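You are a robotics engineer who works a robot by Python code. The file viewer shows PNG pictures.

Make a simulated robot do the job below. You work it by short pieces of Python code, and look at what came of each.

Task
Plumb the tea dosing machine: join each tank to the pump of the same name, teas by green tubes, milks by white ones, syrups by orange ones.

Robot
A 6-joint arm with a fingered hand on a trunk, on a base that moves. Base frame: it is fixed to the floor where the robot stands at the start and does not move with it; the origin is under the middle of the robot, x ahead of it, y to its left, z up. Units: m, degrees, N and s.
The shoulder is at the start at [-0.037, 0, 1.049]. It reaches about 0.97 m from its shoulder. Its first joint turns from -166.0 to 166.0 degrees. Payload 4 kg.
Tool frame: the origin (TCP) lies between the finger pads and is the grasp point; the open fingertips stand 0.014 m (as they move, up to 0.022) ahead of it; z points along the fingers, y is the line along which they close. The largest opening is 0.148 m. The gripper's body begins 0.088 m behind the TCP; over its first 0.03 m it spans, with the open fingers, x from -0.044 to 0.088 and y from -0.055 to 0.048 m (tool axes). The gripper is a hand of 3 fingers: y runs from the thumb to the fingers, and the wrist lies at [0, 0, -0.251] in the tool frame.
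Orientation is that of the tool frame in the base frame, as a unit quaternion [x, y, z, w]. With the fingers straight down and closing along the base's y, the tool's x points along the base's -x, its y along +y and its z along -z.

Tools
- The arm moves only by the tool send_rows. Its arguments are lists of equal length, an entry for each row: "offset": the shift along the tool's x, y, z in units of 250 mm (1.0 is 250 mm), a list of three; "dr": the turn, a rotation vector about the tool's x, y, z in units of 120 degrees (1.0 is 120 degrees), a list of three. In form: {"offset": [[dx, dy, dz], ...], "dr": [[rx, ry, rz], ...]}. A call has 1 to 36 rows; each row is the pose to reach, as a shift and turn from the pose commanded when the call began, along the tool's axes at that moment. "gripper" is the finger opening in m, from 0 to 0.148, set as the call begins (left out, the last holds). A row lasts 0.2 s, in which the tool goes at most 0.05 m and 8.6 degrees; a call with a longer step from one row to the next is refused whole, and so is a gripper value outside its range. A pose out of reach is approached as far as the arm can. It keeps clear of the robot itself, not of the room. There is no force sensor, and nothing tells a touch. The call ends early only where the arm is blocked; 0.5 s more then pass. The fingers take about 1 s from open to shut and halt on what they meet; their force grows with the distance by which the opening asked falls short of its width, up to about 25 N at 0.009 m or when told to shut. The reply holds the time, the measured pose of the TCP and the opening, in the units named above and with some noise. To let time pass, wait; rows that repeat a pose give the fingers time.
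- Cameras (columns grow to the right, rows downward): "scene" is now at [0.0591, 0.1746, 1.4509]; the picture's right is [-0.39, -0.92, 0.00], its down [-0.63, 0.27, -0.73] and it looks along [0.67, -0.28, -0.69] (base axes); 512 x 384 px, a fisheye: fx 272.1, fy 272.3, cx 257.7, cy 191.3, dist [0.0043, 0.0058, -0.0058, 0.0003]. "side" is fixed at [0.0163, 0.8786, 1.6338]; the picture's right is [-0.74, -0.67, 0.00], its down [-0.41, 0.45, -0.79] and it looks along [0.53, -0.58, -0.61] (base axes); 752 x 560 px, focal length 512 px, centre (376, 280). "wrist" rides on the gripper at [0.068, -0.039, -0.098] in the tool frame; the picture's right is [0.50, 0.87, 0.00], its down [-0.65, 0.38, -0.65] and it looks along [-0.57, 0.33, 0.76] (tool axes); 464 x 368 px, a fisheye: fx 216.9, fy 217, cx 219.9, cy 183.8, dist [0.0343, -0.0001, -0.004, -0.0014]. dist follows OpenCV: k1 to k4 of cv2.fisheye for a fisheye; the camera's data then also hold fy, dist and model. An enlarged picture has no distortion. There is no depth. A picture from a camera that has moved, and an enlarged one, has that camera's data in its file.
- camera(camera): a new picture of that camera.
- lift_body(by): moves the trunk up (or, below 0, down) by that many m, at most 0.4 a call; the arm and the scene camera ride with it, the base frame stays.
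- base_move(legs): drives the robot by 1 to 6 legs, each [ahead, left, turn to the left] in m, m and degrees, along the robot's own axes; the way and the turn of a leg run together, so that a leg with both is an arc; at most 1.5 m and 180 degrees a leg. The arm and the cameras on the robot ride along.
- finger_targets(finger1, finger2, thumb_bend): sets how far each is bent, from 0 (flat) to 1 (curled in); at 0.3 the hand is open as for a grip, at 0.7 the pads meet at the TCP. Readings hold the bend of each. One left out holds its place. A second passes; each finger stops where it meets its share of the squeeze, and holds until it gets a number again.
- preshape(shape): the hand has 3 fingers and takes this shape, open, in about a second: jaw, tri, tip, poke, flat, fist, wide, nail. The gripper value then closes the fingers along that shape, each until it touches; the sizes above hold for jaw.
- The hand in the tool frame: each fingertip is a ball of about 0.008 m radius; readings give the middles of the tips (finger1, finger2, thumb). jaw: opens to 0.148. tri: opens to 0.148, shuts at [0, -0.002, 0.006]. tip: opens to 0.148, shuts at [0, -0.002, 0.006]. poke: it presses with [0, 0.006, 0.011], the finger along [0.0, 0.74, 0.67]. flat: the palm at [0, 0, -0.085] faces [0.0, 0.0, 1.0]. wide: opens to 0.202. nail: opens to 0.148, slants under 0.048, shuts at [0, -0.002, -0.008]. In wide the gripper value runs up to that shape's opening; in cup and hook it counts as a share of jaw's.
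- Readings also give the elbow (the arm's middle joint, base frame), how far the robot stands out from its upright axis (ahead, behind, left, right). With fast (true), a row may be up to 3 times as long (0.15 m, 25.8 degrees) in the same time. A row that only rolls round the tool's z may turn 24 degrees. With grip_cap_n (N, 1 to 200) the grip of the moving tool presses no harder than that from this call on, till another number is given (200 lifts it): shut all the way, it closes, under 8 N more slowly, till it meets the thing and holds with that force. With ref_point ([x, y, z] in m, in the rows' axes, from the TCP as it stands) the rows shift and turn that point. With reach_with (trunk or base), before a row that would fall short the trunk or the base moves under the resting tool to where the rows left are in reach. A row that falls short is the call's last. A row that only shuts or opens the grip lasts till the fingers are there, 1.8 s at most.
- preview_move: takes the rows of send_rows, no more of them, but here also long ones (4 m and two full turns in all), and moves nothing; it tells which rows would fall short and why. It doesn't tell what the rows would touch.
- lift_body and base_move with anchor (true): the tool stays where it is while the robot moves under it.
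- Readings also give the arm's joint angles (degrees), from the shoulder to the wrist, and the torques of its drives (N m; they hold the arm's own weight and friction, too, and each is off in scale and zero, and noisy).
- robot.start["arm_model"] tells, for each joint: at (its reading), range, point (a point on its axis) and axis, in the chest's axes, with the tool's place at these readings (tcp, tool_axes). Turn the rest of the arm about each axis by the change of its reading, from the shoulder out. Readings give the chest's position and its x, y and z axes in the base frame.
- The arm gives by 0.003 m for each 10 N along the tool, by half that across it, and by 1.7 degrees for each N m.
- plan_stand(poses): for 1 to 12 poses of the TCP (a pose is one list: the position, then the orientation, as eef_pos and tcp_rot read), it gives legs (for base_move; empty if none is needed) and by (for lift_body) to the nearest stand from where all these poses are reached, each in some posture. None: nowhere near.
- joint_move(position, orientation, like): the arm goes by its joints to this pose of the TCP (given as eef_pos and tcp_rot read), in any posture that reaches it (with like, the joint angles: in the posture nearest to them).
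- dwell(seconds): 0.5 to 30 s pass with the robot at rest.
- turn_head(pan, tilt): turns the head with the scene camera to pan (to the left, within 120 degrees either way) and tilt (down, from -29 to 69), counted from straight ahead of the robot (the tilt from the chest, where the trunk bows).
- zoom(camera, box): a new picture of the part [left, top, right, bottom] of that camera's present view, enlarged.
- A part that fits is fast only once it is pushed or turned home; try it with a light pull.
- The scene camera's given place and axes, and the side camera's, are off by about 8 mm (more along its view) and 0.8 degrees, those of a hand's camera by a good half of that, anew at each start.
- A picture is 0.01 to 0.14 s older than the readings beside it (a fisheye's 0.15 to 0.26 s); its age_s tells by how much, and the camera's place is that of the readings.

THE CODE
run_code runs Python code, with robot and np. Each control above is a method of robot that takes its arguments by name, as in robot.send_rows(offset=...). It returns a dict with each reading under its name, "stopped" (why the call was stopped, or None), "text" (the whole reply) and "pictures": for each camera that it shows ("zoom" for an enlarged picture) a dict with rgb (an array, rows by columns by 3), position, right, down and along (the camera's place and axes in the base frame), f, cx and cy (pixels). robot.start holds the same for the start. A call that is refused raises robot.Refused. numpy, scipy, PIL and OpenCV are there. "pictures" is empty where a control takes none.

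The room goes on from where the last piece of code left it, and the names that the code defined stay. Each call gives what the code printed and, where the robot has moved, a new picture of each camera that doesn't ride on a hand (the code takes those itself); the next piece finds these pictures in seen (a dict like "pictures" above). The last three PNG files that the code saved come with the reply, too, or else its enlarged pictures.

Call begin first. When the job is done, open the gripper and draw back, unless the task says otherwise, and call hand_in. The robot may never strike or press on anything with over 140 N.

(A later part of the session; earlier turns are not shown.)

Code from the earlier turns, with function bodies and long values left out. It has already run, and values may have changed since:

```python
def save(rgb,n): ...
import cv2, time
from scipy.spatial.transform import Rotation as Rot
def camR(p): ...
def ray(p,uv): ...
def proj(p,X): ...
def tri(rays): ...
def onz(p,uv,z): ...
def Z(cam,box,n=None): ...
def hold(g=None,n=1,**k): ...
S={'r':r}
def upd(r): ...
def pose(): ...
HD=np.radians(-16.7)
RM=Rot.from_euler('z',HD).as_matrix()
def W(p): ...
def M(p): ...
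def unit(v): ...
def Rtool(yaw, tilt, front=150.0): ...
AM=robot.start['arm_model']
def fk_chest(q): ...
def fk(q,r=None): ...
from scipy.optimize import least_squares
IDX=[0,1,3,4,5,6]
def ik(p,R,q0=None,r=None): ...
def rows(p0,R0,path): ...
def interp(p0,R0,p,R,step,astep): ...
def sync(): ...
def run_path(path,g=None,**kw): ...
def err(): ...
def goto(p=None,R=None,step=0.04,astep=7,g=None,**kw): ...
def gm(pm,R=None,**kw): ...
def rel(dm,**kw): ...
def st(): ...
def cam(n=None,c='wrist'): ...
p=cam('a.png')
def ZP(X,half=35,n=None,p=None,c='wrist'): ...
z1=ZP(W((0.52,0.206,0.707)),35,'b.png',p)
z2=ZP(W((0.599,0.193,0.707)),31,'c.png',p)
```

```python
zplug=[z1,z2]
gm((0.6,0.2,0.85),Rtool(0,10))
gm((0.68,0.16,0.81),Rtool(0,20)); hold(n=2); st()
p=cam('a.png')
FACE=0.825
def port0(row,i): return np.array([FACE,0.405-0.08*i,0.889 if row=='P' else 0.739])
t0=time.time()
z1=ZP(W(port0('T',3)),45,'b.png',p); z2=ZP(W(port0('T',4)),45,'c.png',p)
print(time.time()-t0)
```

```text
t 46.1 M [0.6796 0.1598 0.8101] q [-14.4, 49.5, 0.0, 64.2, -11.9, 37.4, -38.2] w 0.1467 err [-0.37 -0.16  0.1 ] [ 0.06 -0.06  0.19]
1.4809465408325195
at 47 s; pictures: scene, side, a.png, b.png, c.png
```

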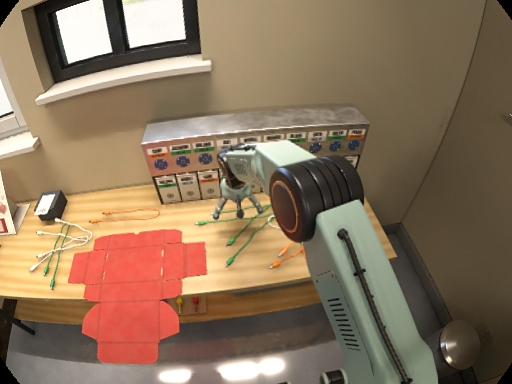

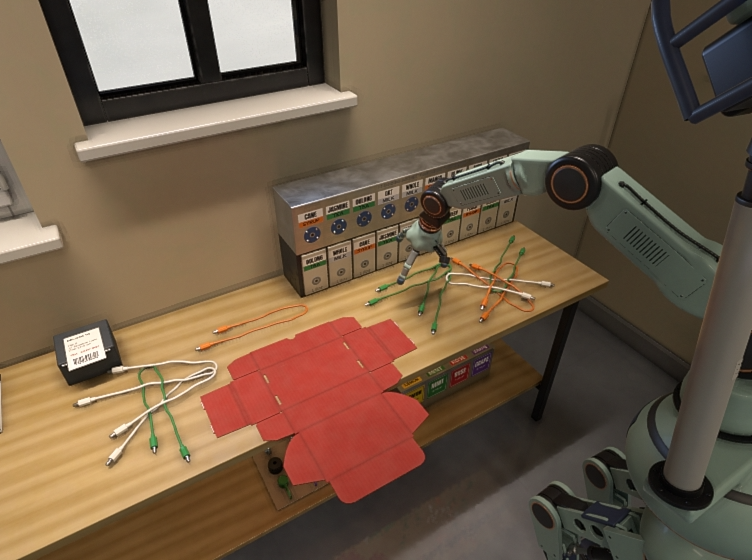

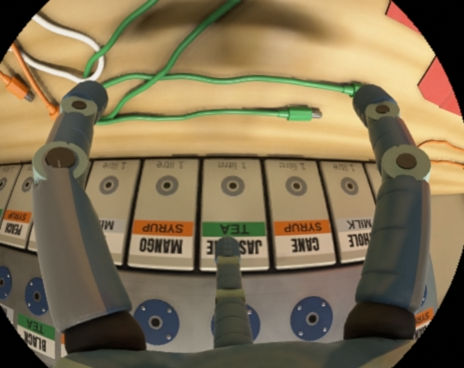

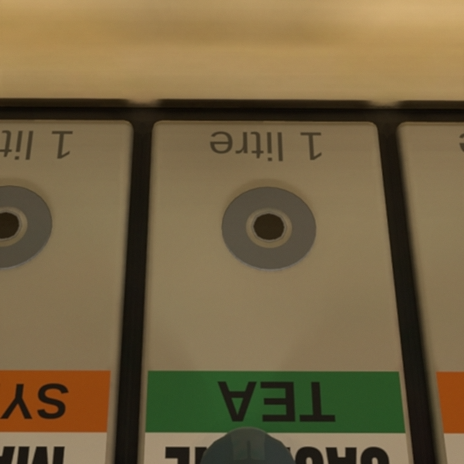

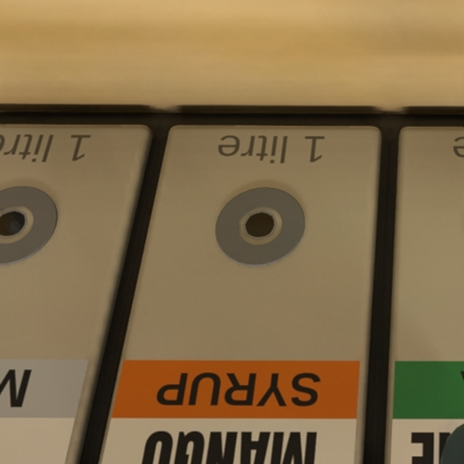

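```python
def rect(p,c,ex,ey,half,res,halfy=None):
    halfy=halfy or half
    nx=int(round(2*half/res));ny=int(round(2*halfy/res));gx=(np.arange(nx)-(nx-1)/2)*res;gy=(np.arange(ny)-(ny-1)/2)*res
    X=c+gx[None,:,None]*np.array(ex)+gy[:,None,None]*np.array(ey)
    uv=proj(p,X.reshape(-1,3)).reshape(ny,nx,2).astype(np.float32)
    im=cv2.remap(p['rgb'],uv[...,0],uv[...,1],cv2.INTER_CUBIC,borderValue=(255,0,255))
    return im,(lambda x,y:c+(x-(nx-1)/2)*res*np.array(ex)+(y-(ny-1)/2)*res*np.array(ey))
EX=W((0,-1,0));EY=np.array([0,0,-1.])
def findhole(p,X,half=0.025,res=0.0002):
    im,to=rect(p,X,EX,EY,half,res); g=im.astype(np.float32).mean(2); g=np.log(g+8)
    R1=0.0045/res;k=int(0.0068/res)+1;yy,xx=np.mgrid[-k:k+1,-k:k+1];rr=np.hypot(xx,yy)
    inner=np.clip(R1-rr+.5,0,1);ring=np.clip(0.0063/res-rr+.5,0,1)-inner
    K=(ring/ring.sum()-inner/inner.sum()).astype(np.float32)
    s=cv2.filter2D(g,-1,K); s[:k]=s[-k:]=-9;s[:,:k]=s[:,-k:]=-9
    y,x=np.unravel_index(s.argmax(),s.shape); sc=s[y,x]
    # edge fit
    c=np.array([x,y],float)
    for it in range(2):
        an=np.linspace(0,2*np.pi,48,endpoint=False);rs=np.arange(0.003,0.0060,res/2)/res
        px=(c[0]+np.cos(an)[:,None]*rs).astype(np.float32);py=(c[1]+np.sin(an)[:,None]*rs).astype(np.float32)
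        pr=cv2.remap(cv2.GaussianBlur(im.astype(np.float32).mean(2),(0,0),1.0),px,py,cv2.INTER_LINEAR);d=np.diff(pr,axis=1);j=d.argmax(1);re=(rs[j]+rs[j+1])/2
        A=np.c_[np.ones(48),np.cos(an),np.sin(an)];sol=least_squares(lambda s_:A@s_-re,[R1,0,0],loss='soft_l1',f_scale=0.5).x
        c+=sol[1:];rms=np.std(A@sol-re)*res
    cv2.circle(im,(int(c[0]*16),int(c[1]*16)),int(sol[0]*16),(255,0,0),1,cv2.LINE_AA,4)
    return to(*c),sc,sol[0]*res,rms,im
def mosaic(ims,n,cols=4):
    h=max(i.shape[0] for i in ims);w=max(i.shape[1] for i in ims);R_=(len(ims)+cols-1)//cols
    o=np.zeros((R_*h,min(cols,len(ims))*w,3),np.uint8)
    for k,i in enumerate(ims): o[k//cols*h:k//cols*h+i.shape[0],k%cols*w:k%cols*w+i.shape[1]]=i
    save(o,n)
ims=[]
for row,i in [('T',1),('T',2),('T',3),('T',4),('T',5),('P',2),('P',4)]:
    X=W(port0(row,i));z=ZP(X,31,None,p);Y,sc,rad,rms,im=findhole(z,X);ims.append(im);print(row,i,M(Y),sc,rad,rms)
mosaic(ims,'a.png')
pp,RR=pose();print(RR.T@(p['position']-pp),RR.T@camR(p))
```

```text
T 1 [0.825  0.3088 0.7204] 0.5700006 0.0041270431709781695 0.0008206378300276949
T 2 [0.825  0.2649 0.7373] 0.16830447 0.004039852750816069 0.0007928739187941746
T 3 [0.825  0.1774 0.7369] 0.635375 0.005087257536755684 7.232967122236756e-05
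T 4 [0.825  0.0881 0.7369] 0.66901994 0.005106057733920618 8.817310854964808e-05
T 5 [ 0.825  -0.0015  0.7368] 0.6946728 0.005097294418070738 9.552667969866009e-05
P 2 [0.825  0.253  0.8903] 0.21571875 0.0038123129072379918 0.0008147211742878661
P 4 [0.825  0.1019 0.8906] 0.18631849 0.003971430816069822 0.000690652762381238
[ 0.0689 -0.0395 -0.0988] [[ 0.5008 -0.6541 -0.5669]
 [ 0.8655  0.3815  0.3244]
 [ 0.0042 -0.6531  0.7571]]
at 47 s; pictures: a.png
```

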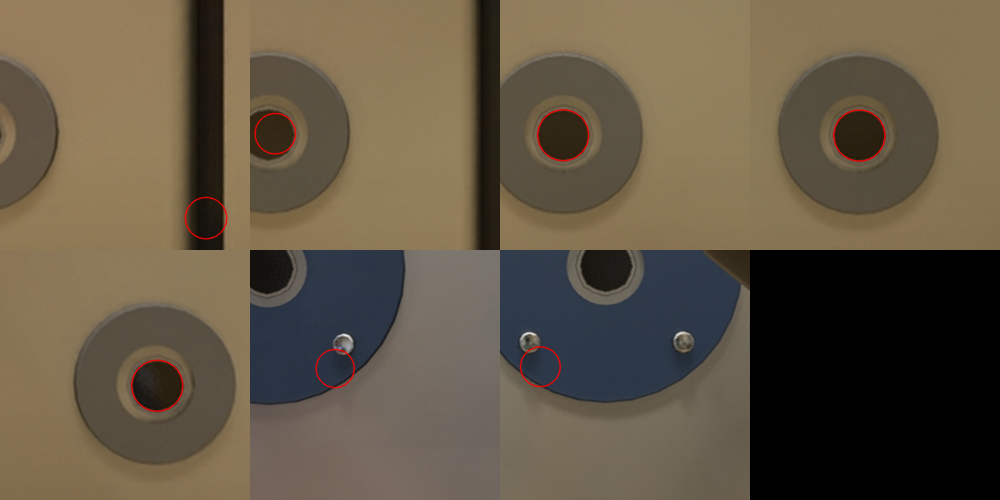

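```python
FACE=0.798
def port0(row,i): return np.array([FACE,0.4156-0.08*i,0.907 if row=='P' else 0.7517])
OBS=[]
def fingers_free(p,X,margin=0.02):
    # is the ray to X clear of the (open) fingers? approx by segments in the tool frame
    pp,RR=pose();o=RR.T@(p['position']-pp);d=unit(RR.T@(X-p['position']))
    for tip in S['r']['fingertips']:
        tip=np.array(tip);e=unit([tip[0],tip[1],0]);base=e*0.035+[0,0,-0.09];kn=e*(0.045+0.35*np.hypot(*tip[:2]))+[0,0,-0.04]
        for a,b in[(base,kn),(kn,tip)]:
            for t in np.linspace(0,1,8):
                q=a+(b-a)*t-o
                if q@d>0 and np.linalg.norm(np.cross(q,d))<margin*0.7: return False
    return True
def collect(maxn=8,show=None,store=True):
    r=hold(n=2);upd(r);p=cam();c=[]
    for row in 'TP':
        for i in range(10):
            X=W(port0(row,i));d=X-p['position'];dist=np.linalg.norm(d);ang=np.degrees(np.arccos(d@p['along']/dist))
            inc=np.degrees(np.arccos(M(d)[0]/dist))
            if ang<42 and inc<55 and dist<0.45 and fingers_free(p,X): c.append((ang,row,i))
    c.sort();ims=[];out=[]
    for ang,row,i in c[:maxn]:
        X=W(port0(row,i));z=ZP(X,31,None,p);Y,sc,rad,rms,im=findhole(z,X,0.018);ims.append(im)
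        ok=sc>0.4 and rms<0.00025 and 0.004<rad<0.0051
        if ok:
            o=dict(row=row,i=i,dc=camR(z).T@unit(Y-z['position']),Rc=camR(z),pc=np.array(z['position']),pose=pose(),q=S['r']['joint angles'],rad=rad,Y=Y,cmd=S['cmd']);out.append(o)
        print(row,i,np.round((M(Y)-port0(row,i))*1000,1),round(float(sc),2),round(rad*1000,2),ok,end=' | ')
    print()
    if show and ims: mosaic(ims,show,6)
    if store: OBS.extend(out)
    return out
collect(show='a.png')
for pm,R in [((0.66,0.28,0.83),Rtool(-15,25)),((0.66,0.04,0.83),Rtool(20,25)),((0.68,0.1,0.93),Rtool(0,25)),((0.68,0.1,0.88),Rtool(0,25,180)),((0.68,0.1,0.88),Rtool(0,25,110)),((0.68,-0.05,0.82),Rtool(0,25)),((0.66,-0.2,0.86),Rtool(0,20)),((0.66,-0.1,0.93),Rtool(-25,20))]:
    gm(pm,R);st();collect()
print(len(OBS))
```

```text
T 3 [-0.  -0.   0.1] 0.83 4.55 True | T 4 [-0.   0.2 -0.1] 0.86 4.56 True | T 2 [-0.  -0.7  0.1] 0.76 4.51 True | T 5 [-0.   0.1 -0.1] 0.91 4.56 True | 
t 48.5 M [0.66   0.2812 0.8302] q [-27.8, 52.9, 0.0, 56.8, -30.2, 45.8, 0.0] w 0.1467 err [0.02 1.23 0.2 ] [-0.03 -0.19  0.06]
T 2 [-0.  -0.6  0.7] 0.82 4.49 True | T 3 [-0.   0.5  0.5] 0.81 4.47 True | T 1 [-0.  -1.9  0.8] 0.82 4.46 True | T 4 [-0.   1.5  0.4] 0.98 4.48 True | P 3 [-0.   0.9 -1.3] 1.0 4.47 True | 
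t 50.6 M [0.66   0.0391 0.8312] q [-0.3, 40.2, 0.0, 81.1, 19.4, 25.8, -95.7] w 0.1467 err [-0.   -0.89  1.2 ] [ 0.12 -0.2   0.03]
T 4 [-0.  -0.1 -2. ] 0.81 4.55 True | T 3 [-0.  -0.5 -2. ] 0.88 4.53 True | T 5 [-0.  -0.  -2.1] 0.96 4.56 True | T 2 [-0.  -1.2 -2. ] 0.7 4.5 True | T 6 [-0.  -0.2 -2.2] 0.87 4.59 True | P 3 [-0.  -0.5 -1.7] 1.83 4.48 True | P 5 [-0.   0.3 -1.4] 1.61 4.54 True | 
t 52.1 M [0.6803 0.101  0.9309] q [-9.9, 35.5, 0.0, 71.7, -9.3, 38.1, -44.6] w 0.1467 err [0.26 1.04 0.9 ] [-0.02 -0.12 -0.02]
P 4 [-0.   0.6 -2.2] 1.31 4.52 True | P 3 [-0.  -0.2 -2.1] 0.97 4.51 True | P 5 [-0.   1.1 -2.3] 1.18 4.52 True | T 4 [-0.   0.4 -2. ] 0.85 4.51 True | T 3 [-0.  -0.1 -1.4] 0.83 4.51 True | T 5 [-0.   0.9 -2.3] 0.86 4.53 True | T 2 [-0.  -1.1 -1. ] 0.77 4.46 True | 
t 53.9 M [0.6799 0.1001 0.8803] q [-9.6, 39.1, 0.0, 73.7, -9.9, 32.5, -73.7] w 0.1467 err [-0.09  0.1   0.3 ] [ 0.29 -0.05  0.04]
T 3 [-0.  -1.5 -6.6] 0.83 4.58 True | T 4 [-0.  -2.2 -7. ] 1.1 4.6 True | T 2 [-0.  -1.3 -6.4] 0.73 4.54 True | P 4 [-0.  -1.8 -4.5] 0.56 4.62 True | P 2 [-0.  -1.2 -4.7] 1.61 4.51 True | T 5 [-0.  -3.2 -7.2] 0.9 4.6 True | 
t 57.0 M [0.6792 0.1    0.8817] q [-9.7, 39.0, 0.0, 73.9, -10.3, 32.4, -3.4] w 0.1467 err [-0.79 -0.    1.7 ] [ 0.06 -0.1   0.03]
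T 5 [-0.   7.9  5. ] 0.75 4.43 True | T 6 [-0.   9.6  4.6] 0.78 4.44 True | T 4 [-0.   5.7  5. ] 0.92 4.43 True | P 4 [-0.   5.8  1.6] 1.28 4.41 True | P 6 [-0.   9.7  1.3] 1.34 4.4 True | T 3 [-0.   3.6  5.3] 0.84 4.43 True | P 7 [-0.  11.4  1.2] 0.92 4.36 True | 
t 59.1 M [ 0.6783 -0.048   0.821 ] q [4.6, 43.2, 0.0, 76.5, 6.2, 25.1, -69.7] w 0.1467 err [-1.7   1.99  1.  ] [-0.18 -0.1   0.2 ]
T 6 [-0.   5.4 -0.8] 0.89 4.58 True | T 5 [-0.   4.8 -0.6] 0.87 4.54 True | T 7 [-0.   5.5 -1.2] 0.88 4.56 True | T 4 [-0.   4.  -0.3] 0.84 4.5 True | P 5 [-0.   4.5 -1. ] 0.79 4.53 True | 
t 61.0 M [ 0.6596 -0.1987  0.8587] q [18.6, 44.3, 0.0, 66.3, 14.1, 41.3, -87.2] w 0.1467 err [-0.37  1.27 -1.3 ] [-0.17  0.07  0.26]
T 8 [-0.   7.7 -1.2] 0.86 4.54 True | T 7 [-0.   7.1 -0.9] 0.87 4.52 True | T 9 [-0.   7.7 -1.7] 0.98 4.54 True | T 6 [-0.   6.2 -0.6] 0.8 4.5 True | P 8 [-0.   7.8 -1.4] 1.09 4.53 True | P 7 [-0.   7.1 -1.5] 1.16 4.5 True | 
t 62.8 M [ 0.6584 -0.0998  0.9309] q [6.0, 35.2, 0.0, 70.7, -8.1, 44.8, -35.8] w 0.1467 err [-1.65  0.17  0.9 ] [-0.29 -0.43 -0.12]
P 7 [-0.  10.9 -0.2] 1.44 4.46 True | T 8 [-0.  11.7  0.9] 0.77 4.45 True | P 8 [-0.  12.1 -0.5] 0.88 4.45 True | T 7 [-0.  10.7  1.6] 0.93 4.44 True | P 6 [-0.   9.3 -0.1] 1.32 4.46 True | P 9 [-0.  12.9 -0.7] 0.42 4.42 True | T 6 [-0.   9.3  2.1] 0.84 4.46 True | 
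54
at 63 s; pictures: scene, side, a.png
```

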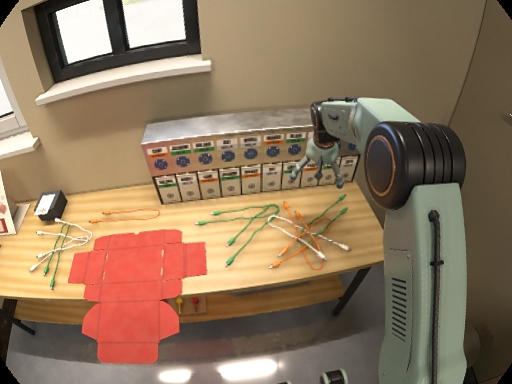

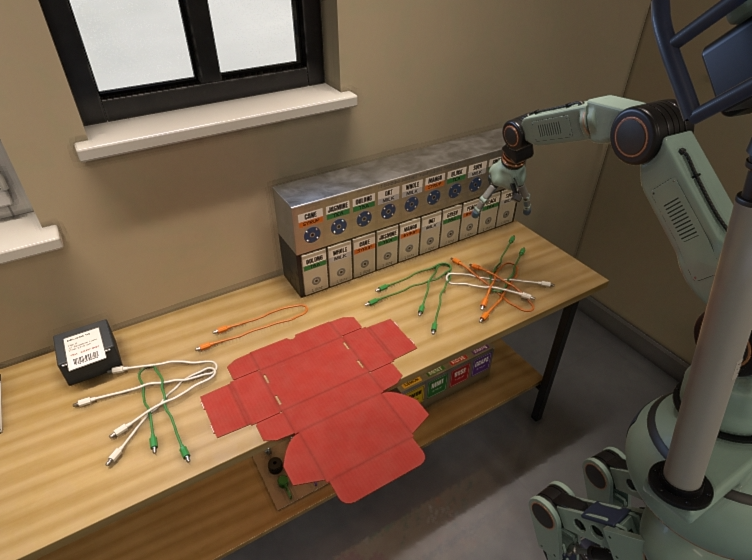

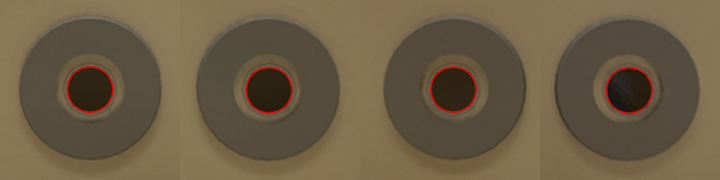

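```python
def gridpt(g,row,i):
    u0,v0,zT,zP,yaw,sp,du=g; s=(4.5-i)*sp; d=du if row=='P' else 0
    return np.array([u0+d*np.cos(yaw)-s*np.sin(yaw),v0+d*np.sin(yaw)+s*np.cos(yaw),zP if row=='P' else zT])
def resid(x,mode,obs=None):
    out=[]
    for o in obs or OBS:
        if mode=='cam': Rc,pc=o['Rc'],o['pc']
        else: pp,RR=o[mode];Rc=RR@RC0;pc=pp+RR@PC0
        pc2=pc+Rc@x[3:6];Rc2=Rc@Rot.from_rotvec(x[:3]).as_matrix()
        X=W(gridpt(x[6:13],o['row'],o['i']));c=Rc2.T@(X-pc2);d=o['dc'].copy();d[:2]*=1+x[13]
        e=(c[:2]/c[2]-d[:2]/d[2])*c[2];out+=list(e*1000)
    return np.array(out+[x[13]*100])
PC0=np.mean([o['pose'][1].T@(o['pc']-o['pose'][0]) for o in OBS],0);RC0=Rot.from_matrix([o['pose'][1].T@o['Rc'] for o in OBS]).mean().as_matrix()
print(PC0,np.std([o['pose'][1].T@(o['pc']-o['pose'][0]) for o in OBS],0));print(RC0)
x0=np.r_[np.zeros(6),0.798,0.0556,0.7517,0.907,0,0.08,0,0]
SOL={}
for mode in['cam','pose','cmd']:
    s=least_squares(resid,x0,args=(mode,),x_scale=0.001);SOL[mode]=s.x
    sig=np.sqrt(np.diag(np.linalg.inv(s.jac.T@s.jac)))*np.std(s.fun)
    print(mode,np.std(s.fun),np.degrees(s.x[:3]),s.x[3:6]*1000,s.x[6:]);print('   sig',sig*1000)
print(np.round(resid(SOL['cam'],'cam')[:-1].reshape(-1,2).T,1))
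```

```text
[ 0.0679 -0.0397 -0.0979] [0.001  0.001  0.0007]
[[ 0.4994 -0.6558 -0.5661]
 [ 0.8663  0.378   0.3264]
 [-0.0001 -0.6534  0.757 ]]
cam 0.5290592395591633 [-0.0976  0.3528 -0.0598] [-9.1379  0.7864 10.1838] [ 0.8042  0.0505  0.7497  0.9022 -0.0014  0.0782  0.0002 -0.0016]
   sig [1.8149 1.7486 0.7473 0.5623 0.9117 1.1694 0.3833 0.2888 0.9342 0.9368 0.9667 0.0432 0.3722 3.7906]
pose 0.6400184690639346 [ 0.0224 -0.105   0.1337] [-6.4924  2.1893 10.8399] [ 0.8034  0.051   0.7514  0.9031 -0.0107  0.0778 -0.     -0.0005]
   sig [2.2155 2.111  0.907  0.6752 1.1015 1.4089 0.463  0.3488 1.1299 1.1335 1.1658 0.0522 0.45   4.6117]
cmd 0.5974542996516886 [-0.6211  0.0543 -0.02  ] [-6.5591 -1.5777 10.4782] [ 0.8042  0.0509  0.7495  0.9011 -0.0034  0.0778 -0.0009 -0.0044]
   sig [2.0676 1.9776 0.8508 0.6333 1.037  1.329  0.4355 0.326  1.0649 1.0691 1.1026 0.0487 0.4199 4.3015]
[[ 0.   0.2 -0.1  0.3  0.4  0.3  0.4  0.   0.4 -0.2  0.  -0.3  0.  -0.7 -0.  -0.4  1.   0.9  0.9  0.9  0.8  0.6  0.8 -0.8 -0.6 -0.8 -0.7 -0.8 -0.6
  -0.2 -0.2 -0.2 -0.4  0.3 -0.5  0.3 -0.4 -0.4 -0.4 -0.6 -0.   0.6  0.6  0.6  0.6  0.8  0.8 -0.5 -0.2 -0.1 -0.5 -1.   0.2 -1. ]
 [ 0.   0.   0.1 -0.1 -0.4 -0.4 -0.3 -0.5 -0.2 -0.1  0.  -0.2  0.1 -0.4  0.4  0.4 -0.7 -0.7 -0.7 -0.9 -1.  -1.1 -0.9  0.7  0.7  0.8  0.6  0.7  0.7
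   0.5  0.3  0.8  0.2  0.1  1.3  0.1 -0.3 -0.3 -0.1 -0.4 -0.3  0.2  0.1  0.3  0.   0.4  0.3 -0.3  0.3 -0.3  0.3 -0.3 -0.2  0.5]]
at 63 s; pictures: none, as the robot has not moved
```

```python
G=SOL['cam'][6:13].copy()
def port0(row,i): return gridpt(G,row,i)
for k in range(4):
    r=upd(hold(n=2));p=cam();print(r['eef_pos'],r['tcp_rot'],r['joint angles'],p['position'],p['along'],p['right'],fk(r['joint angles'])[0])
for pm,R in [((0.64,0.0,0.88),Rtool(0,20,90)),((0.66,0.0,0.88),Rtool(0,45,70)),((0.68,0.0,0.88),Rtool(0,50,140)),((0.68,0.05,0.86),Rtool(0,50,200)),((0.68,0.05,0.86),Rtool(0,50,240)),((0.68,0.05,0.86),Rtool(25,30,190)),((0.72,0.05,0.82),Rtool(0,10,150)),((0.70,0.10,0.95),Rtool(0,10,150)),((0.70,0.20,0.93),Rtool(35,30,150)),((0.68,0.30,0.88),Rtool(15,30,150))]:
    q,e=ik(W(pm),R);print(q,e)
```

```text
[0.6019, -0.2849, 0.9308] [0.576, 0.798, -0.019, 0.176] [6.1, 35.3, 0.0, 70.6, -7.9, 45.0, -36.1] [ 0.5226 -0.2128  0.9963] [ 0.6522 -0.5857 -0.4812] [ 0.6672  0.7449 -0.0022] [ 0.602  -0.2868  0.9288]
[0.6019, -0.2849, 0.9308] [0.576, 0.798, -0.019, 0.176] [6.1, 35.3, 0.0, 70.6, -7.9, 44.9, -36.1] [ 0.5226 -0.2128  0.9963] [ 0.6523 -0.5857 -0.4811] [ 0.6672  0.7449 -0.0022] [ 0.6024 -0.2869  0.929 ]
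[0.6019, -0.2849, 0.9308] [0.576, 0.798, -0.019, 0.176] [6.1, 35.3, 0.0, 70.6, -7.9, 44.9, -36.1] [ 0.5226 -0.2128  0.9963] [ 0.6523 -0.5857 -0.4811] [ 0.6672  0.7449 -0.0022] [ 0.6024 -0.2869  0.929 ]
[0.6019, -0.2849, 0.9308] [0.576, 0.798, -0.019, 0.176] [6.1, 35.3, 0.0, 70.6, -7.9, 44.9, -36.1] [ 0.5226 -0.2128  0.9963] [ 0.6523 -0.5857 -0.4811] [ 0.6672  0.7449 -0.0022] [ 0.6024 -0.2869  0.929 ]
[-0.1643 34.129   0.     81.5469 -0.1262 34.021   0.2163] 2.4582467272957594e-16
[ -0.1754  30.8147   0.     100.3876   1.047   -6.5066  19.0374] 1.349461745530552e-16
[ -0.1794  33.1316   0.      99.2304   0.585  -12.666  -50.5019] 3.1750654753552067e-16
[  -5.645    35.6817    0.       98.5295   18.9366  -15.1835 -125.5375] 2.954220031010748e-16
[  -5.6346   35.6805    0.       98.5308   18.9034  -15.1811 -165.5106] 2.728600253388688e-16
[   0.1444   39.0582    0.       79.08     28.2284   26.7732 -147.7427] 4.2422033409565573e-16
[ -4.2354  63.8863   0.      29.6963  -1.6     66.1729 -55.4116] 3.364125844810747e-16
[ -8.8223  54.0417   0.      28.5507  -3.1226  77.3426 -51.0642] 1.232802641690784e-16
[-12.0822  41.1439   0.      62.6011  14.9777  39.3622 -93.0148] 4.142313367955703e-16
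[-25.0113  46.3893   0.      62.3532 -15.8535  33.0083 -40.42  ] 1.614504914403667e-16
at 65 s; pictures: scene, side
```

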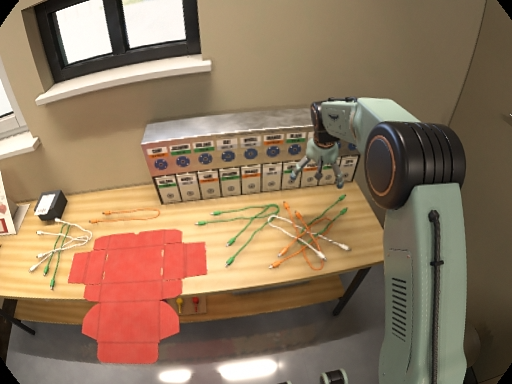

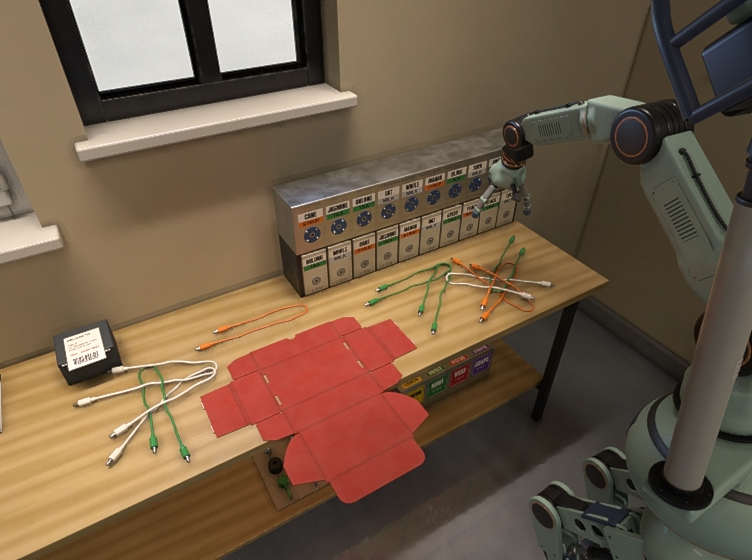

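```python
LIM=np.array(AM['range'])
def check(path,q0=None,r=None):
    q=np.array(S['r']['joint angles'] if q0 is None else q0,float);mx=0;me=0;m5=999;lim=False
    for p,R in path:
        q2,e=ik(p,R,q,r);mx=max(mx,np.abs(q2-q).max());me=max(me,e);q=q2;m5=min(m5,abs(q[5]))
        if np.any(q[IDX]<LIM[IDX,0])or np.any(q[IDX]>LIM[IDX,1]): lim=True
    return dict(q=np.round(q,1),maxstep=round(mx,1),err=round(me,4),min5=round(m5,1),lim=lim)
def chk(p,R,step=0.03,astep=5): return check(interp(*S['cmd'],p,R,step,astep))
for pm,R in [((0.64,0.0,0.88),Rtool(0,20,90)),((0.66,0.0,0.88),Rtool(0,30,60)),((0.68,0.05,0.86),Rtool(0,32,200)),((0.68,0.05,0.86),Rtool(0,35,235)),((0.68,0.05,0.86),Rtool(25,30,190)),((0.70,0.05,0.82),Rtool(0,10,150)),((0.69,0.10,0.95),Rtool(0,12,150)),((0.68,0.20,0.93),Rtool(35,30,150)),((0.67,0.30,0.88),Rtool(15,30,150))]:
    c=chk(W(pm),R)
    if c['maxstep']>20 or c['err']>0.001 or c['lim']: print('skip',pm,c);continue
    gm(pm,R,astep=6);st();collect(6)
for mode in['cam','pose','cmd']:
    s=least_squares(resid,x0,args=(mode,),x_scale=0.001);SOL[mode]=s.x
    sig=np.sqrt(np.diag(np.linalg.inv(s.jac.T@s.jac)))*np.std(s.fun)
    print(mode,np.std(s.fun),np.degrees(s.x[:3]),s.x[3:6]*1000,s.x[6:]);print('   sig',sig*1000)
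```

```text
t 67.1 M [0.6403 0.0011 0.88  ] q [-0.1, 34.1, 0.0, 81.7, -0.2, 33.8, 0.4] w 0.1467 err [0.28 1.14 0.  ] [-0.   -0.1  -0.07]
T 7 [-0.   9.9  5.7] 0.82 4.44 True | T 6 [-0.  10.5  6. ] 0.84 4.48 True | T 5 [-0.  10.9  6.3] 0.89 4.48 True | P 7 [-0.   9.8  6.5] 1.41 4.42 True | P 6 [-0.  10.3  6.7] 1.36 4.45 True | T 4 [-0.  11.3  6.7] 0.81 4.46 True | 
t 69.3 M [0.6585 0.0005 0.88  ] q [0.0, 33.0, 0.0, 87.5, 0.3, 19.1, 29.4] w 0.1467 err [-1.46  0.46  0.  ] [-0.05 -0.11  0.31]
T 6 [-0.  10.5 11. ] 0.78 4.42 True | T 5 [-0.  10.1 11.4] 0.76 4.44 True | 
t 75.4 M [0.6796 0.049  0.8601] q [-5.0, 37.3, 0.0, 83.9, -11.3, 17.0, -95.9] w 0.1467 err [-0.43 -0.95  0.1 ] [-0.25  0.03  0.32]
T 3 [-0.   9.5 -7.9] 0.77 4.67 True | T 4 [-0.   5.4 -8.4] 0.9 4.71 True | T 2 [-0.  13.2 -7.5] 0.23 4.52 False | P 4 [-0.   5.2  0.6] 1.0 4.72 True | T 5 [-0.   0.7 -8.8] 0.92 4.74 True | P 2 [ -0.  -10.8   8.8] 0.31 3.16 False | 
t 77.5 M [0.6797 0.0508 0.8608] q [-5.2, 36.5, 0.0, 86.7, -17.1, 12.3, -124.9] w 0.1467 err [-0.32  0.75  0.8 ] [-0.11  0.1   0.21]
T 4 [-0.  -0.7 -5.6] 0.76 4.65 True | P 3 [-0.   3.7  1.7] 0.81 4.64 True | T 5 [-0.  -4.6 -5.8] 0.84 4.7 True | 
t 79.4 M [0.6797 0.0497 0.8603] q [0.3, 39.1, 0.0, 79.1, 28.3, 26.7, -147.9] w 0.1467 err [-0.32 -0.29  0.3 ] [-0.09 -0.06 -0.11]
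T 3 [-0.   6.4 -7.7] 0.71 4.66 True | T 4 [-0.   2.6 -7.9] 0.8 4.69 True | P 3 [-0.   6.6  0.2] 0.74 4.65 True | P 4 [-0.   2.9  0.4] 0.85 4.7 True | T 5 [-0.  -1.6 -8.1] 0.9 4.72 True | 
t 82.6 M [0.6986 0.0518 0.8202] q [-4.2, 56.9, 0.0, 44.2, -1.5, 58.7, -55.2] w 0.1467 err [-1.43  1.83  0.2 ] [ 0.24  0.04 -0.13]
T 4 [-0.  10.5 -3.3] 1.22 4.68 True | T 5 [-0.   6.4 -3.4] 0.88 4.71 True | T 3 [-0.   3.  -3.6] 0.14 4.26 False | T 6 [-0.   1.9 -3.7] 0.77 4.72 True | P 4 [-0.  10.5  4.5] 0.63 4.69 True | P 5 [-0.   6.5  4.6] 1.03 4.7 True | 
t 84.4 M [0.6898 0.1002 0.9502] q [-9.0, 47.1, 0.0, 43.0, -3.8, 67.9, -50.3] w 0.1467 err [-0.21  0.25  0.2 ] [-0.02 -0.13 -0.09]
P 4 [-0.   7.1 -0.3] 0.77 4.66 True | T 4 [-0.   7.1 -7.9] 0.82 4.64 True | P 3 [-0.  10.8 -0.1] 0.75 4.67 True | T 3 [-0.  10.9 -7.6] 0.69 4.62 True | P 5 [-0.   3.3 -0.4] 0.75 4.67 True | T 5 [-0.   3.  -8.4] 0.84 4.63 True | 
t 86.9 M [0.6791 0.2017 0.9297] q [-12.4, 37.6, 0.0, 69.7, 16.1, 35.8, -94.2] w 0.1467 err [-0.9   1.65 -0.3 ] [ 0.02  0.03 -0.05]
P 1 [-0.  12.7 -2.5] 0.65 4.67 True | P 2 [-0.   8.1 -2.5] 1.1 4.71 True | P 0 [-0.  -1.6  9.5] 0.18 4.56 False | T 1 [ -0.   12.4 -11.8] 0.42 4.68 True | T 2 [ -0.    7.8 -11.9] 0.64 4.72 True | P 3 [-0.   3.2 -2.5] 1.05 4.74 True | 
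t 88.7 M [0.6685 0.3008 0.8811] q [-25.3, 44.7, 0.0, 66.0, -16.8, 31.3, -39.1] w 0.1467 err [-1.54  0.78  1.1 ] [0.16 0.23 0.17]
T 1 [-0.   6.5 -3.8] 0.74 4.66 True | T 0 [-0.   9.9 -3.6] 0.75 4.66 True | P 0 [-0.   9.8  3.1] 0.56 4.63 True | P 2 [-0.   2.8  3. ] 1.19 4.64 True | T 2 [-0.   2.7 -4.1] 0.83 4.67 True | 
cam 0.6568812221855722 [ 0.0176  0.2334 -0.0385] [-7.3045  3.2681  7.0705] [ 0.8034  0.0517  0.7522  0.9048 -0.0017  0.0781  0.0002 -0.0066]
   sig [1.5152 1.5785 0.7378 0.4359 0.585  0.8681 0.2908 0.1732 0.5558 0.5475 0.8813 0.0451 0.2991 3.1619]
pose 0.704687732320431 [0.0057 0.0994 0.0756] [-6.8363  4.2485  7.9929] [ 0.8029  0.0518  0.7538  0.9057 -0.0073  0.0779 -0.0002 -0.0042]
   sig [1.6361 1.6944 0.7941 0.4647 0.627  0.9284 0.3123 0.1858 0.5962 0.5876 0.9454 0.0483 0.3208 3.4153]
cmd 0.6101159952192107 [-0.3411  0.0114 -0.0118] [-5.8277  1.4928  9.204 ] [ 0.8034  0.0516  0.7519  0.9035 -0.0053  0.0779  0.0001 -0.0017]
   sig [1.4142 1.466  0.6877 0.4018 0.5437 0.802  0.2701 0.1611 0.5171 0.5102 0.821  0.0418 0.2772 2.9601]
at 89 s; pictures: scene, side, 237_zoom.png, 238_zoom.png, 239_zoom.png
```

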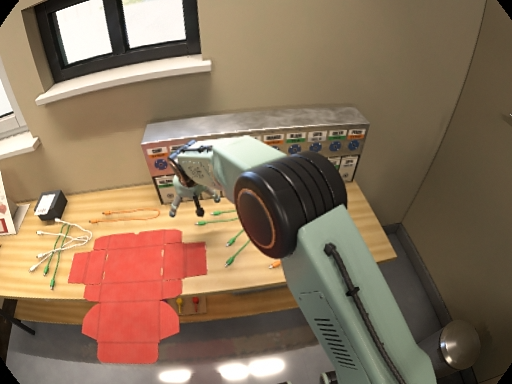

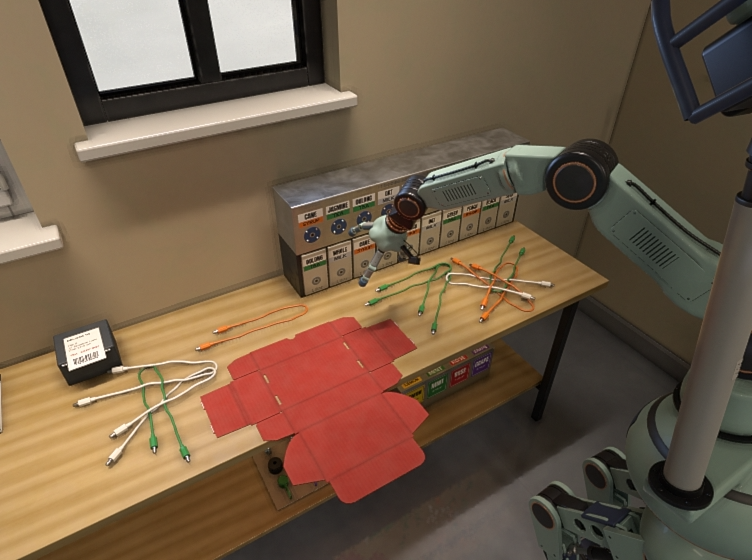

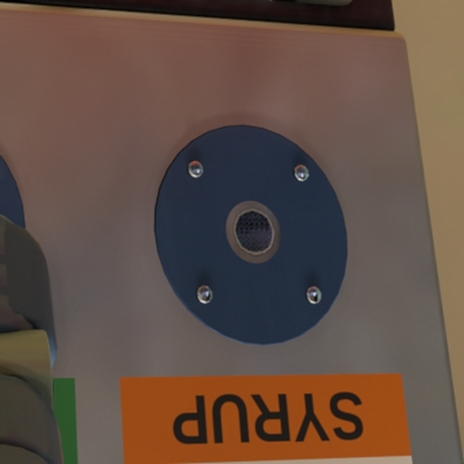

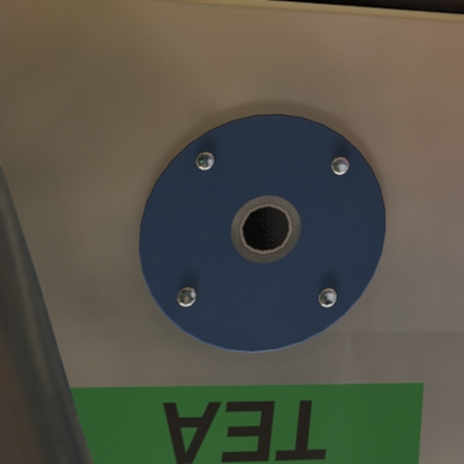

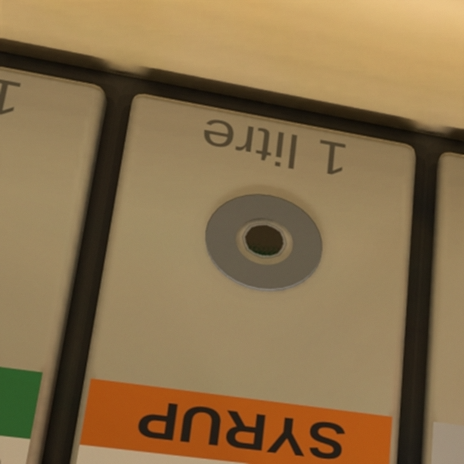

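```python
PC0=np.array([0.068,-0.0393,-0.098]);RC0=Rot.from_matrix([o['cmd'][1].T@o['Rc'] for o in OBS]).mean().as_matrix()
def avgpose(cmd,ps,Rc,pc,w=(0.45,0.25,0.3)):
    R3=Rc@RC0.T;p3=pc-R3@PC0
    R=Rot.from_matrix([cmd[1],ps[1],R3]).mean(weights=w).as_matrix()
    return w[0]*cmd[0]+w[1]*ps[0]+w[2]*p3,R
for o in OBS:o['avg']=avgpose(o['cmd'],o['pose'],o['Rc'],o['pc'])
def res2(x): 
    r=resid(x,'avg'); r[-1]=x[13]*2000; return r
s=least_squares(res2,x0,x_scale=0.001);print(np.std(s.fun),np.degrees(s.x[:3]),s.x[3:6]*1000,s.x[6:])
PC=PC0+RC0@s.x[3:6];RC=RC0@Rot.from_rotvec(s.x[:3]).as_matrix();G=s.x[6:13].copy();print(PC,RC)
def fixcam(p,free=True):
    p=dict(p);p['raw']=(camR(p),np.array(p['position']))
    pp,RR=avgpose(S['cmd'],pose(),*p['raw'],w=(0.45,0.25,0.3) if free else (0,0.5,0.5))
    Rc=RR@RC;p['position']=pp+RR@PC;p['right'],p['down'],p['along']=Rc.T;p['tool']=(pp,RR);return p
def cam(n=None,c='wrist',free=True):
    p=robot.camera(camera=c)['pictures'][c]
    if n: save(p['rgb'],n)
    return fixcam(p,free) if c=='wrist' else p
def Z(c,box,n=None,free=True):
    p=robot.zoom(camera=c,box=[int(b) for b in box])['pictures']['zoom']
    if n: save(p['rgb'],n)
    return fixcam(p,free) if c=='wrist' else p
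PV=[];ims=[]
Xp=W((0.515,0.205,0.718))
for pm,R in [((0.56,0.2,0.85),Rtool(0,0)),((0.50,0.2,0.785),Rtool(0,0)),((0.52,0.18,0.785),Rtool(70,0)),((0.53,0.23,0.785),Rtool(-100,0))]:
    gm(pm,R);upd(hold(n=2));st()
    if pm[2]<0.8:
        z=ZP(Xp,35);PV.append(z);ims.append(z['rgb'])
mosaic(ims,'a.png',3)
```

```text
0.41602456579425434 [-0.0844  0.0466  0.0411] [-6.7984  2.5377  9.1702] [ 0.8032  0.0517  0.7525  0.9044 -0.0047  0.078   0.0001 -0.    ]
[ 0.0577 -0.0412 -0.0927] [[ 0.5008 -0.6538 -0.5673]
 [ 0.8656  0.3771  0.3295]
 [-0.0015 -0.656   0.7548]]
t 91.0 M [0.5594 0.2015 0.8493] q [-19.3, 41.5, 0.0, 71.1, -4.2, 57.5, -38.9] w 0.1467 err [-0.62  1.54 -0.7 ] [-0.03 -0.23  0.03]
t 92.5 M [0.498  0.2013 0.7851] q [-20.9, 39.7, 0.0, 88.0, -5.7, 42.6, -35.4] w 0.1467 err [-2.04  1.28  0.1 ] [-0.03 -0.23  0.03]
t 95.4 M [0.5185 0.1803 0.7845] q [-18.1, 41.3, 0.0, 84.1, -4.3, 45.1, -109.2] w 0.1467 err [-1.54  0.29 -0.5 ] [ 0.15  0.21 -0.12]
t 101.8 M [0.5293 0.23   0.7854] q [-22.3, 44.7, 0.0, 77.1, -5.0, 48.5, 65.1] w 0.1467 err [-0.67  0.01  0.4 ] [ 0.22 -0.13  0.16]
at 102 s; pictures: scene, side, a.png
```

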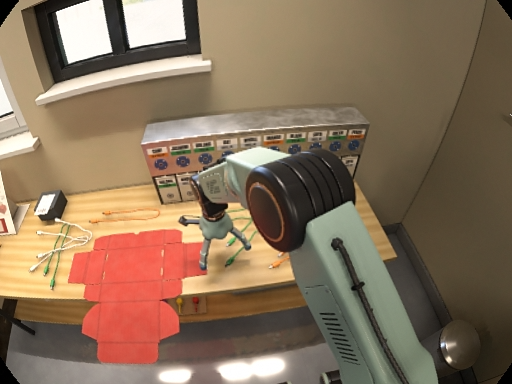

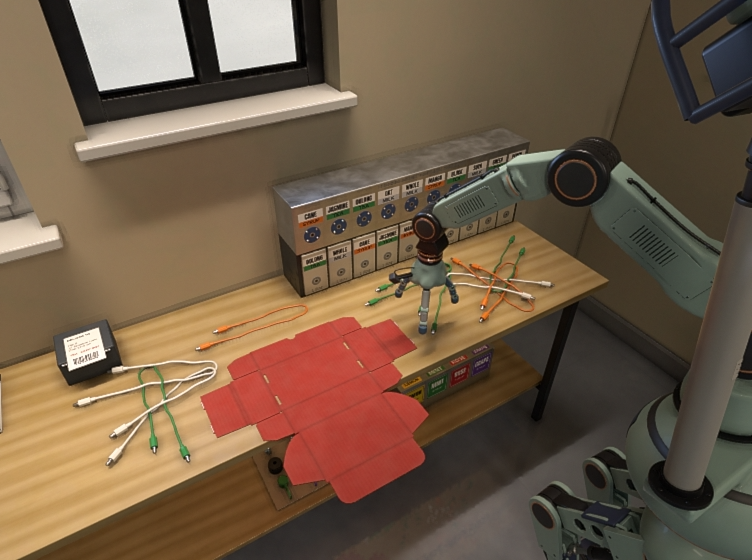

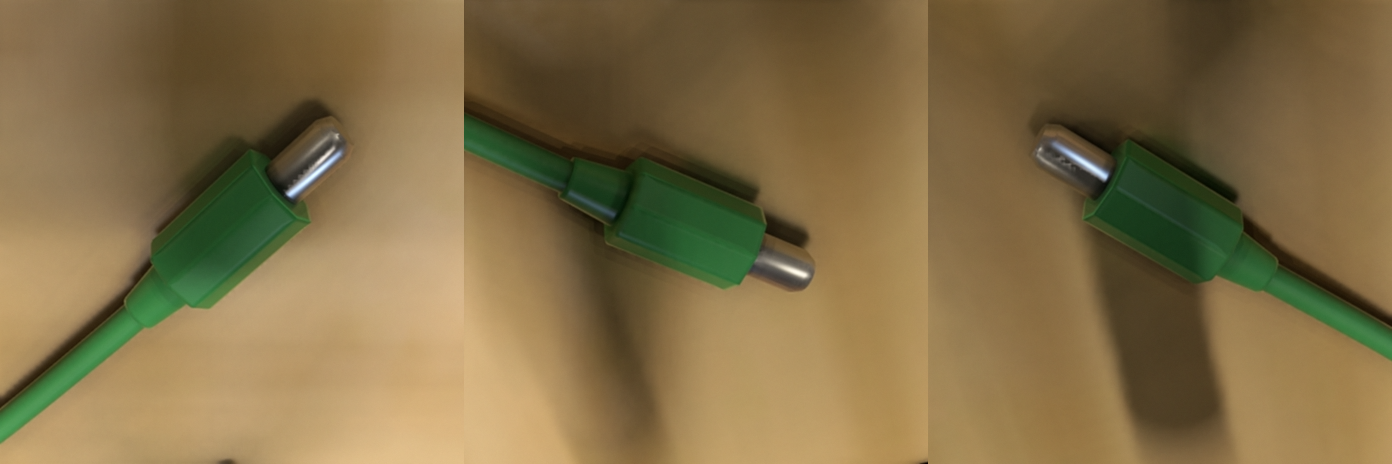

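```python
tipuv=[(341,126),(812-464,276),(1038-928,139)];bootuv=[(135,316),(566-464,177),(1272-928,277)]
A,e=tri([ray(p,u) for p,u in zip(PV,tipuv)]);print(M(A),e)
B,e=tri([ray(p,u) for p,u in zip(PV,bootuv)]);print(M(B),e,np.linalg.norm(A-B))
ax=unit(A-B);sd_=unit(np.cross([0,0,1],ax));c=(A+B)/2
ims=[]
for p in PV:
    im,to=rect(p,c,ax,-sd_,0.032,0.00007,0.012); im=np.clip(im*1.5,0,255).astype(np.uint8)
    for k in range(-30,31,5):
        x=int(round(im.shape[1]/2+k/0.07));cv2.line(im,(x,0),(x,12),(255,255,255),1);cv2.putText(im,str(k),(x-8,26),0,0.4,(255,255,255))
    for k in range(-10,11,5):
        y=int(round(im.shape[0]/2+k/0.07));cv2.line(im,(0,y),(12,y),(255,255,255),1)
    ims.append(im);print(np.array([ax,sd_,[0,0,1]])@(p['position']-c))
mosaic(ims,'a.png',1)
```

```text
[0.4975 0.2229 0.7117] [0.0006 0.0008 0.0005]
[0.5322 0.1897 0.7121] [0.0006 0.0008 0.0006] 0.0481069672039509
[0.0525 0.0691 0.1656]
[-0.0574  0.0777  0.1657]
[ 0.0492 -0.0819  0.1662]
at 102 s; pictures: a.png
```

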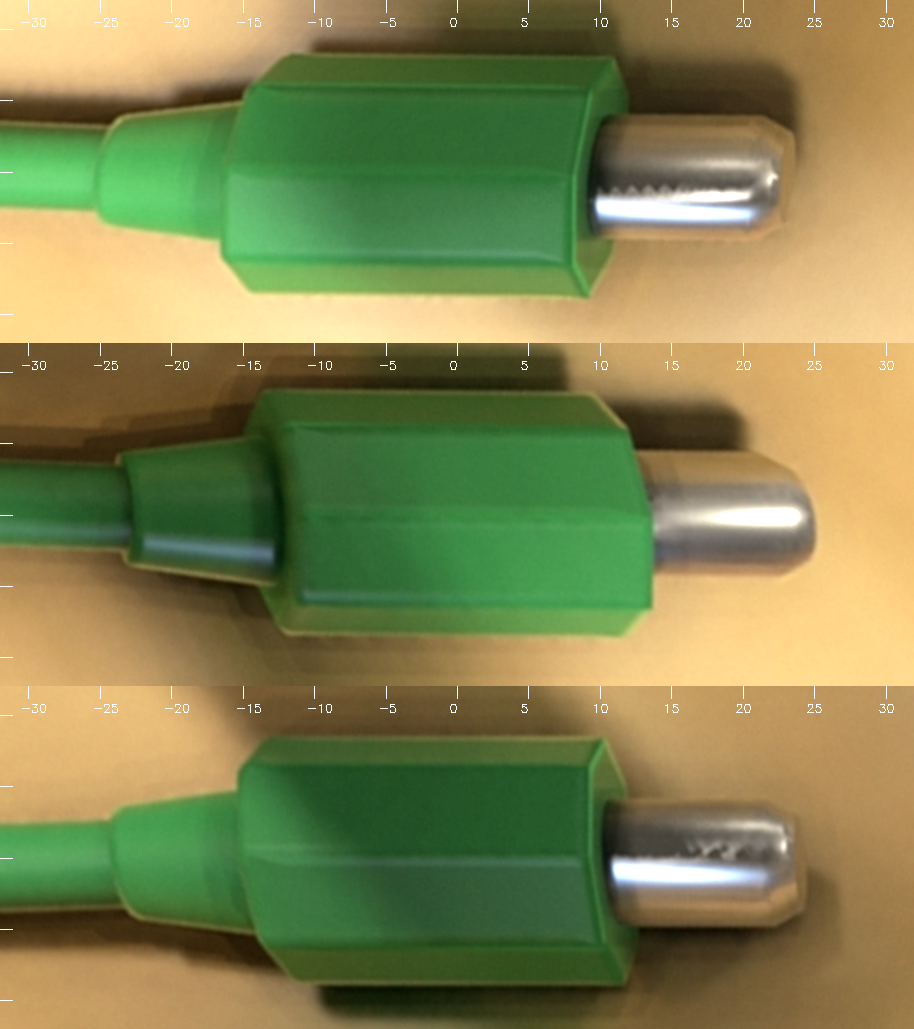

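```python
ZT=0.705
gm((0.50,0.2,0.95),Rtool(-60,0))
# finger2's plane square to the side camera
sd=robot.start['pictures']['side']
P_=W((0.50,0.2,0.98));vd=unit(P_-sd['position']);print(M(vd))
yaw=np.degrees(np.arctan2(M(vd)[1],M(vd)[0]))+90
print(yaw);goto(P_,Rtool(yaw,0));upd(hold(n=2));st()
def handview(front=150,half=0.09):
    pp,RR=pose();c=pp+RR@[0,0,-0.04];uv=proj(sd,c);z=Z('side',[uv[0]-63,uv[1]-47,uv[0]+63,uv[1]+47])
    b=np.radians(front);im,to=rect(z,c+SOFF,RR@[np.cos(b),np.sin(b),0],RR@[0,0,1],half,0.0004,0.07)
    return np.clip(im*1.4,0,255).astype(np.uint8)
SOFF=np.zeros(3);ims=[]
for b in [0.0,0.15,0.3,0.5,0.6,0.7,0.8,0.9,1.0]:
    r=upd(robot.finger_targets(finger1=0.3,finger2=b,thumb_bend=0.3));r=upd(robot.dwell(seconds=0.5));t=np.array(r['fingertips'][1]);print(b,r['bend'],t@[-0.866,0.5,0],t[2],r['width'],r['shape'])
    ims.append(handview())
mosaic(ims,'a.png',3)
```

```text
[ 0.6254 -0.5485 -0.5549]
48.74930560653308
t 107.6 M [0.5004 0.2002 0.9807] q [-22.1, 24.6, 0.0, 79.8, -4.3, 66.2, -85.4] w 0.1467 err [0.37 0.23 0.7 ] [ 0.03 -0.11  0.13]
0.0 [0.3, 0.01, 0.16] 0.11151900000000001 -0.0152 0.1267 fingers
0.15 [0.3, 0.15, 0.21] 0.0989662 -0.0036 0.1268 fingers
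0.3 [0.3, 0.3, 0.29] 0.0811334 0.0059 0.1268 fingers
0.5 [0.3, 0.5, 0.32] 0.046576599999999996 0.0064 0.1268 fingers
0.6 [0.3, 0.6, 0.31] 0.0262948 0.0058 0.1282 fingers
0.7 [0.3, 0.7, 0.3] 0.008161999999999999 0.0065 0.1294 fingers
0.8 [0.3, 0.8, 0.31] -0.0085084 -0.0085 0.1302 fingers
0.9 [0.3, 0.9, 0.31] -0.017699799999999998 -0.0266 0.1302 fingers
1.0 [0.3, 1.0, 0.31] -0.0206514 -0.045 0.1268 fingers
at 122 s; pictures: scene, side, a.png
```

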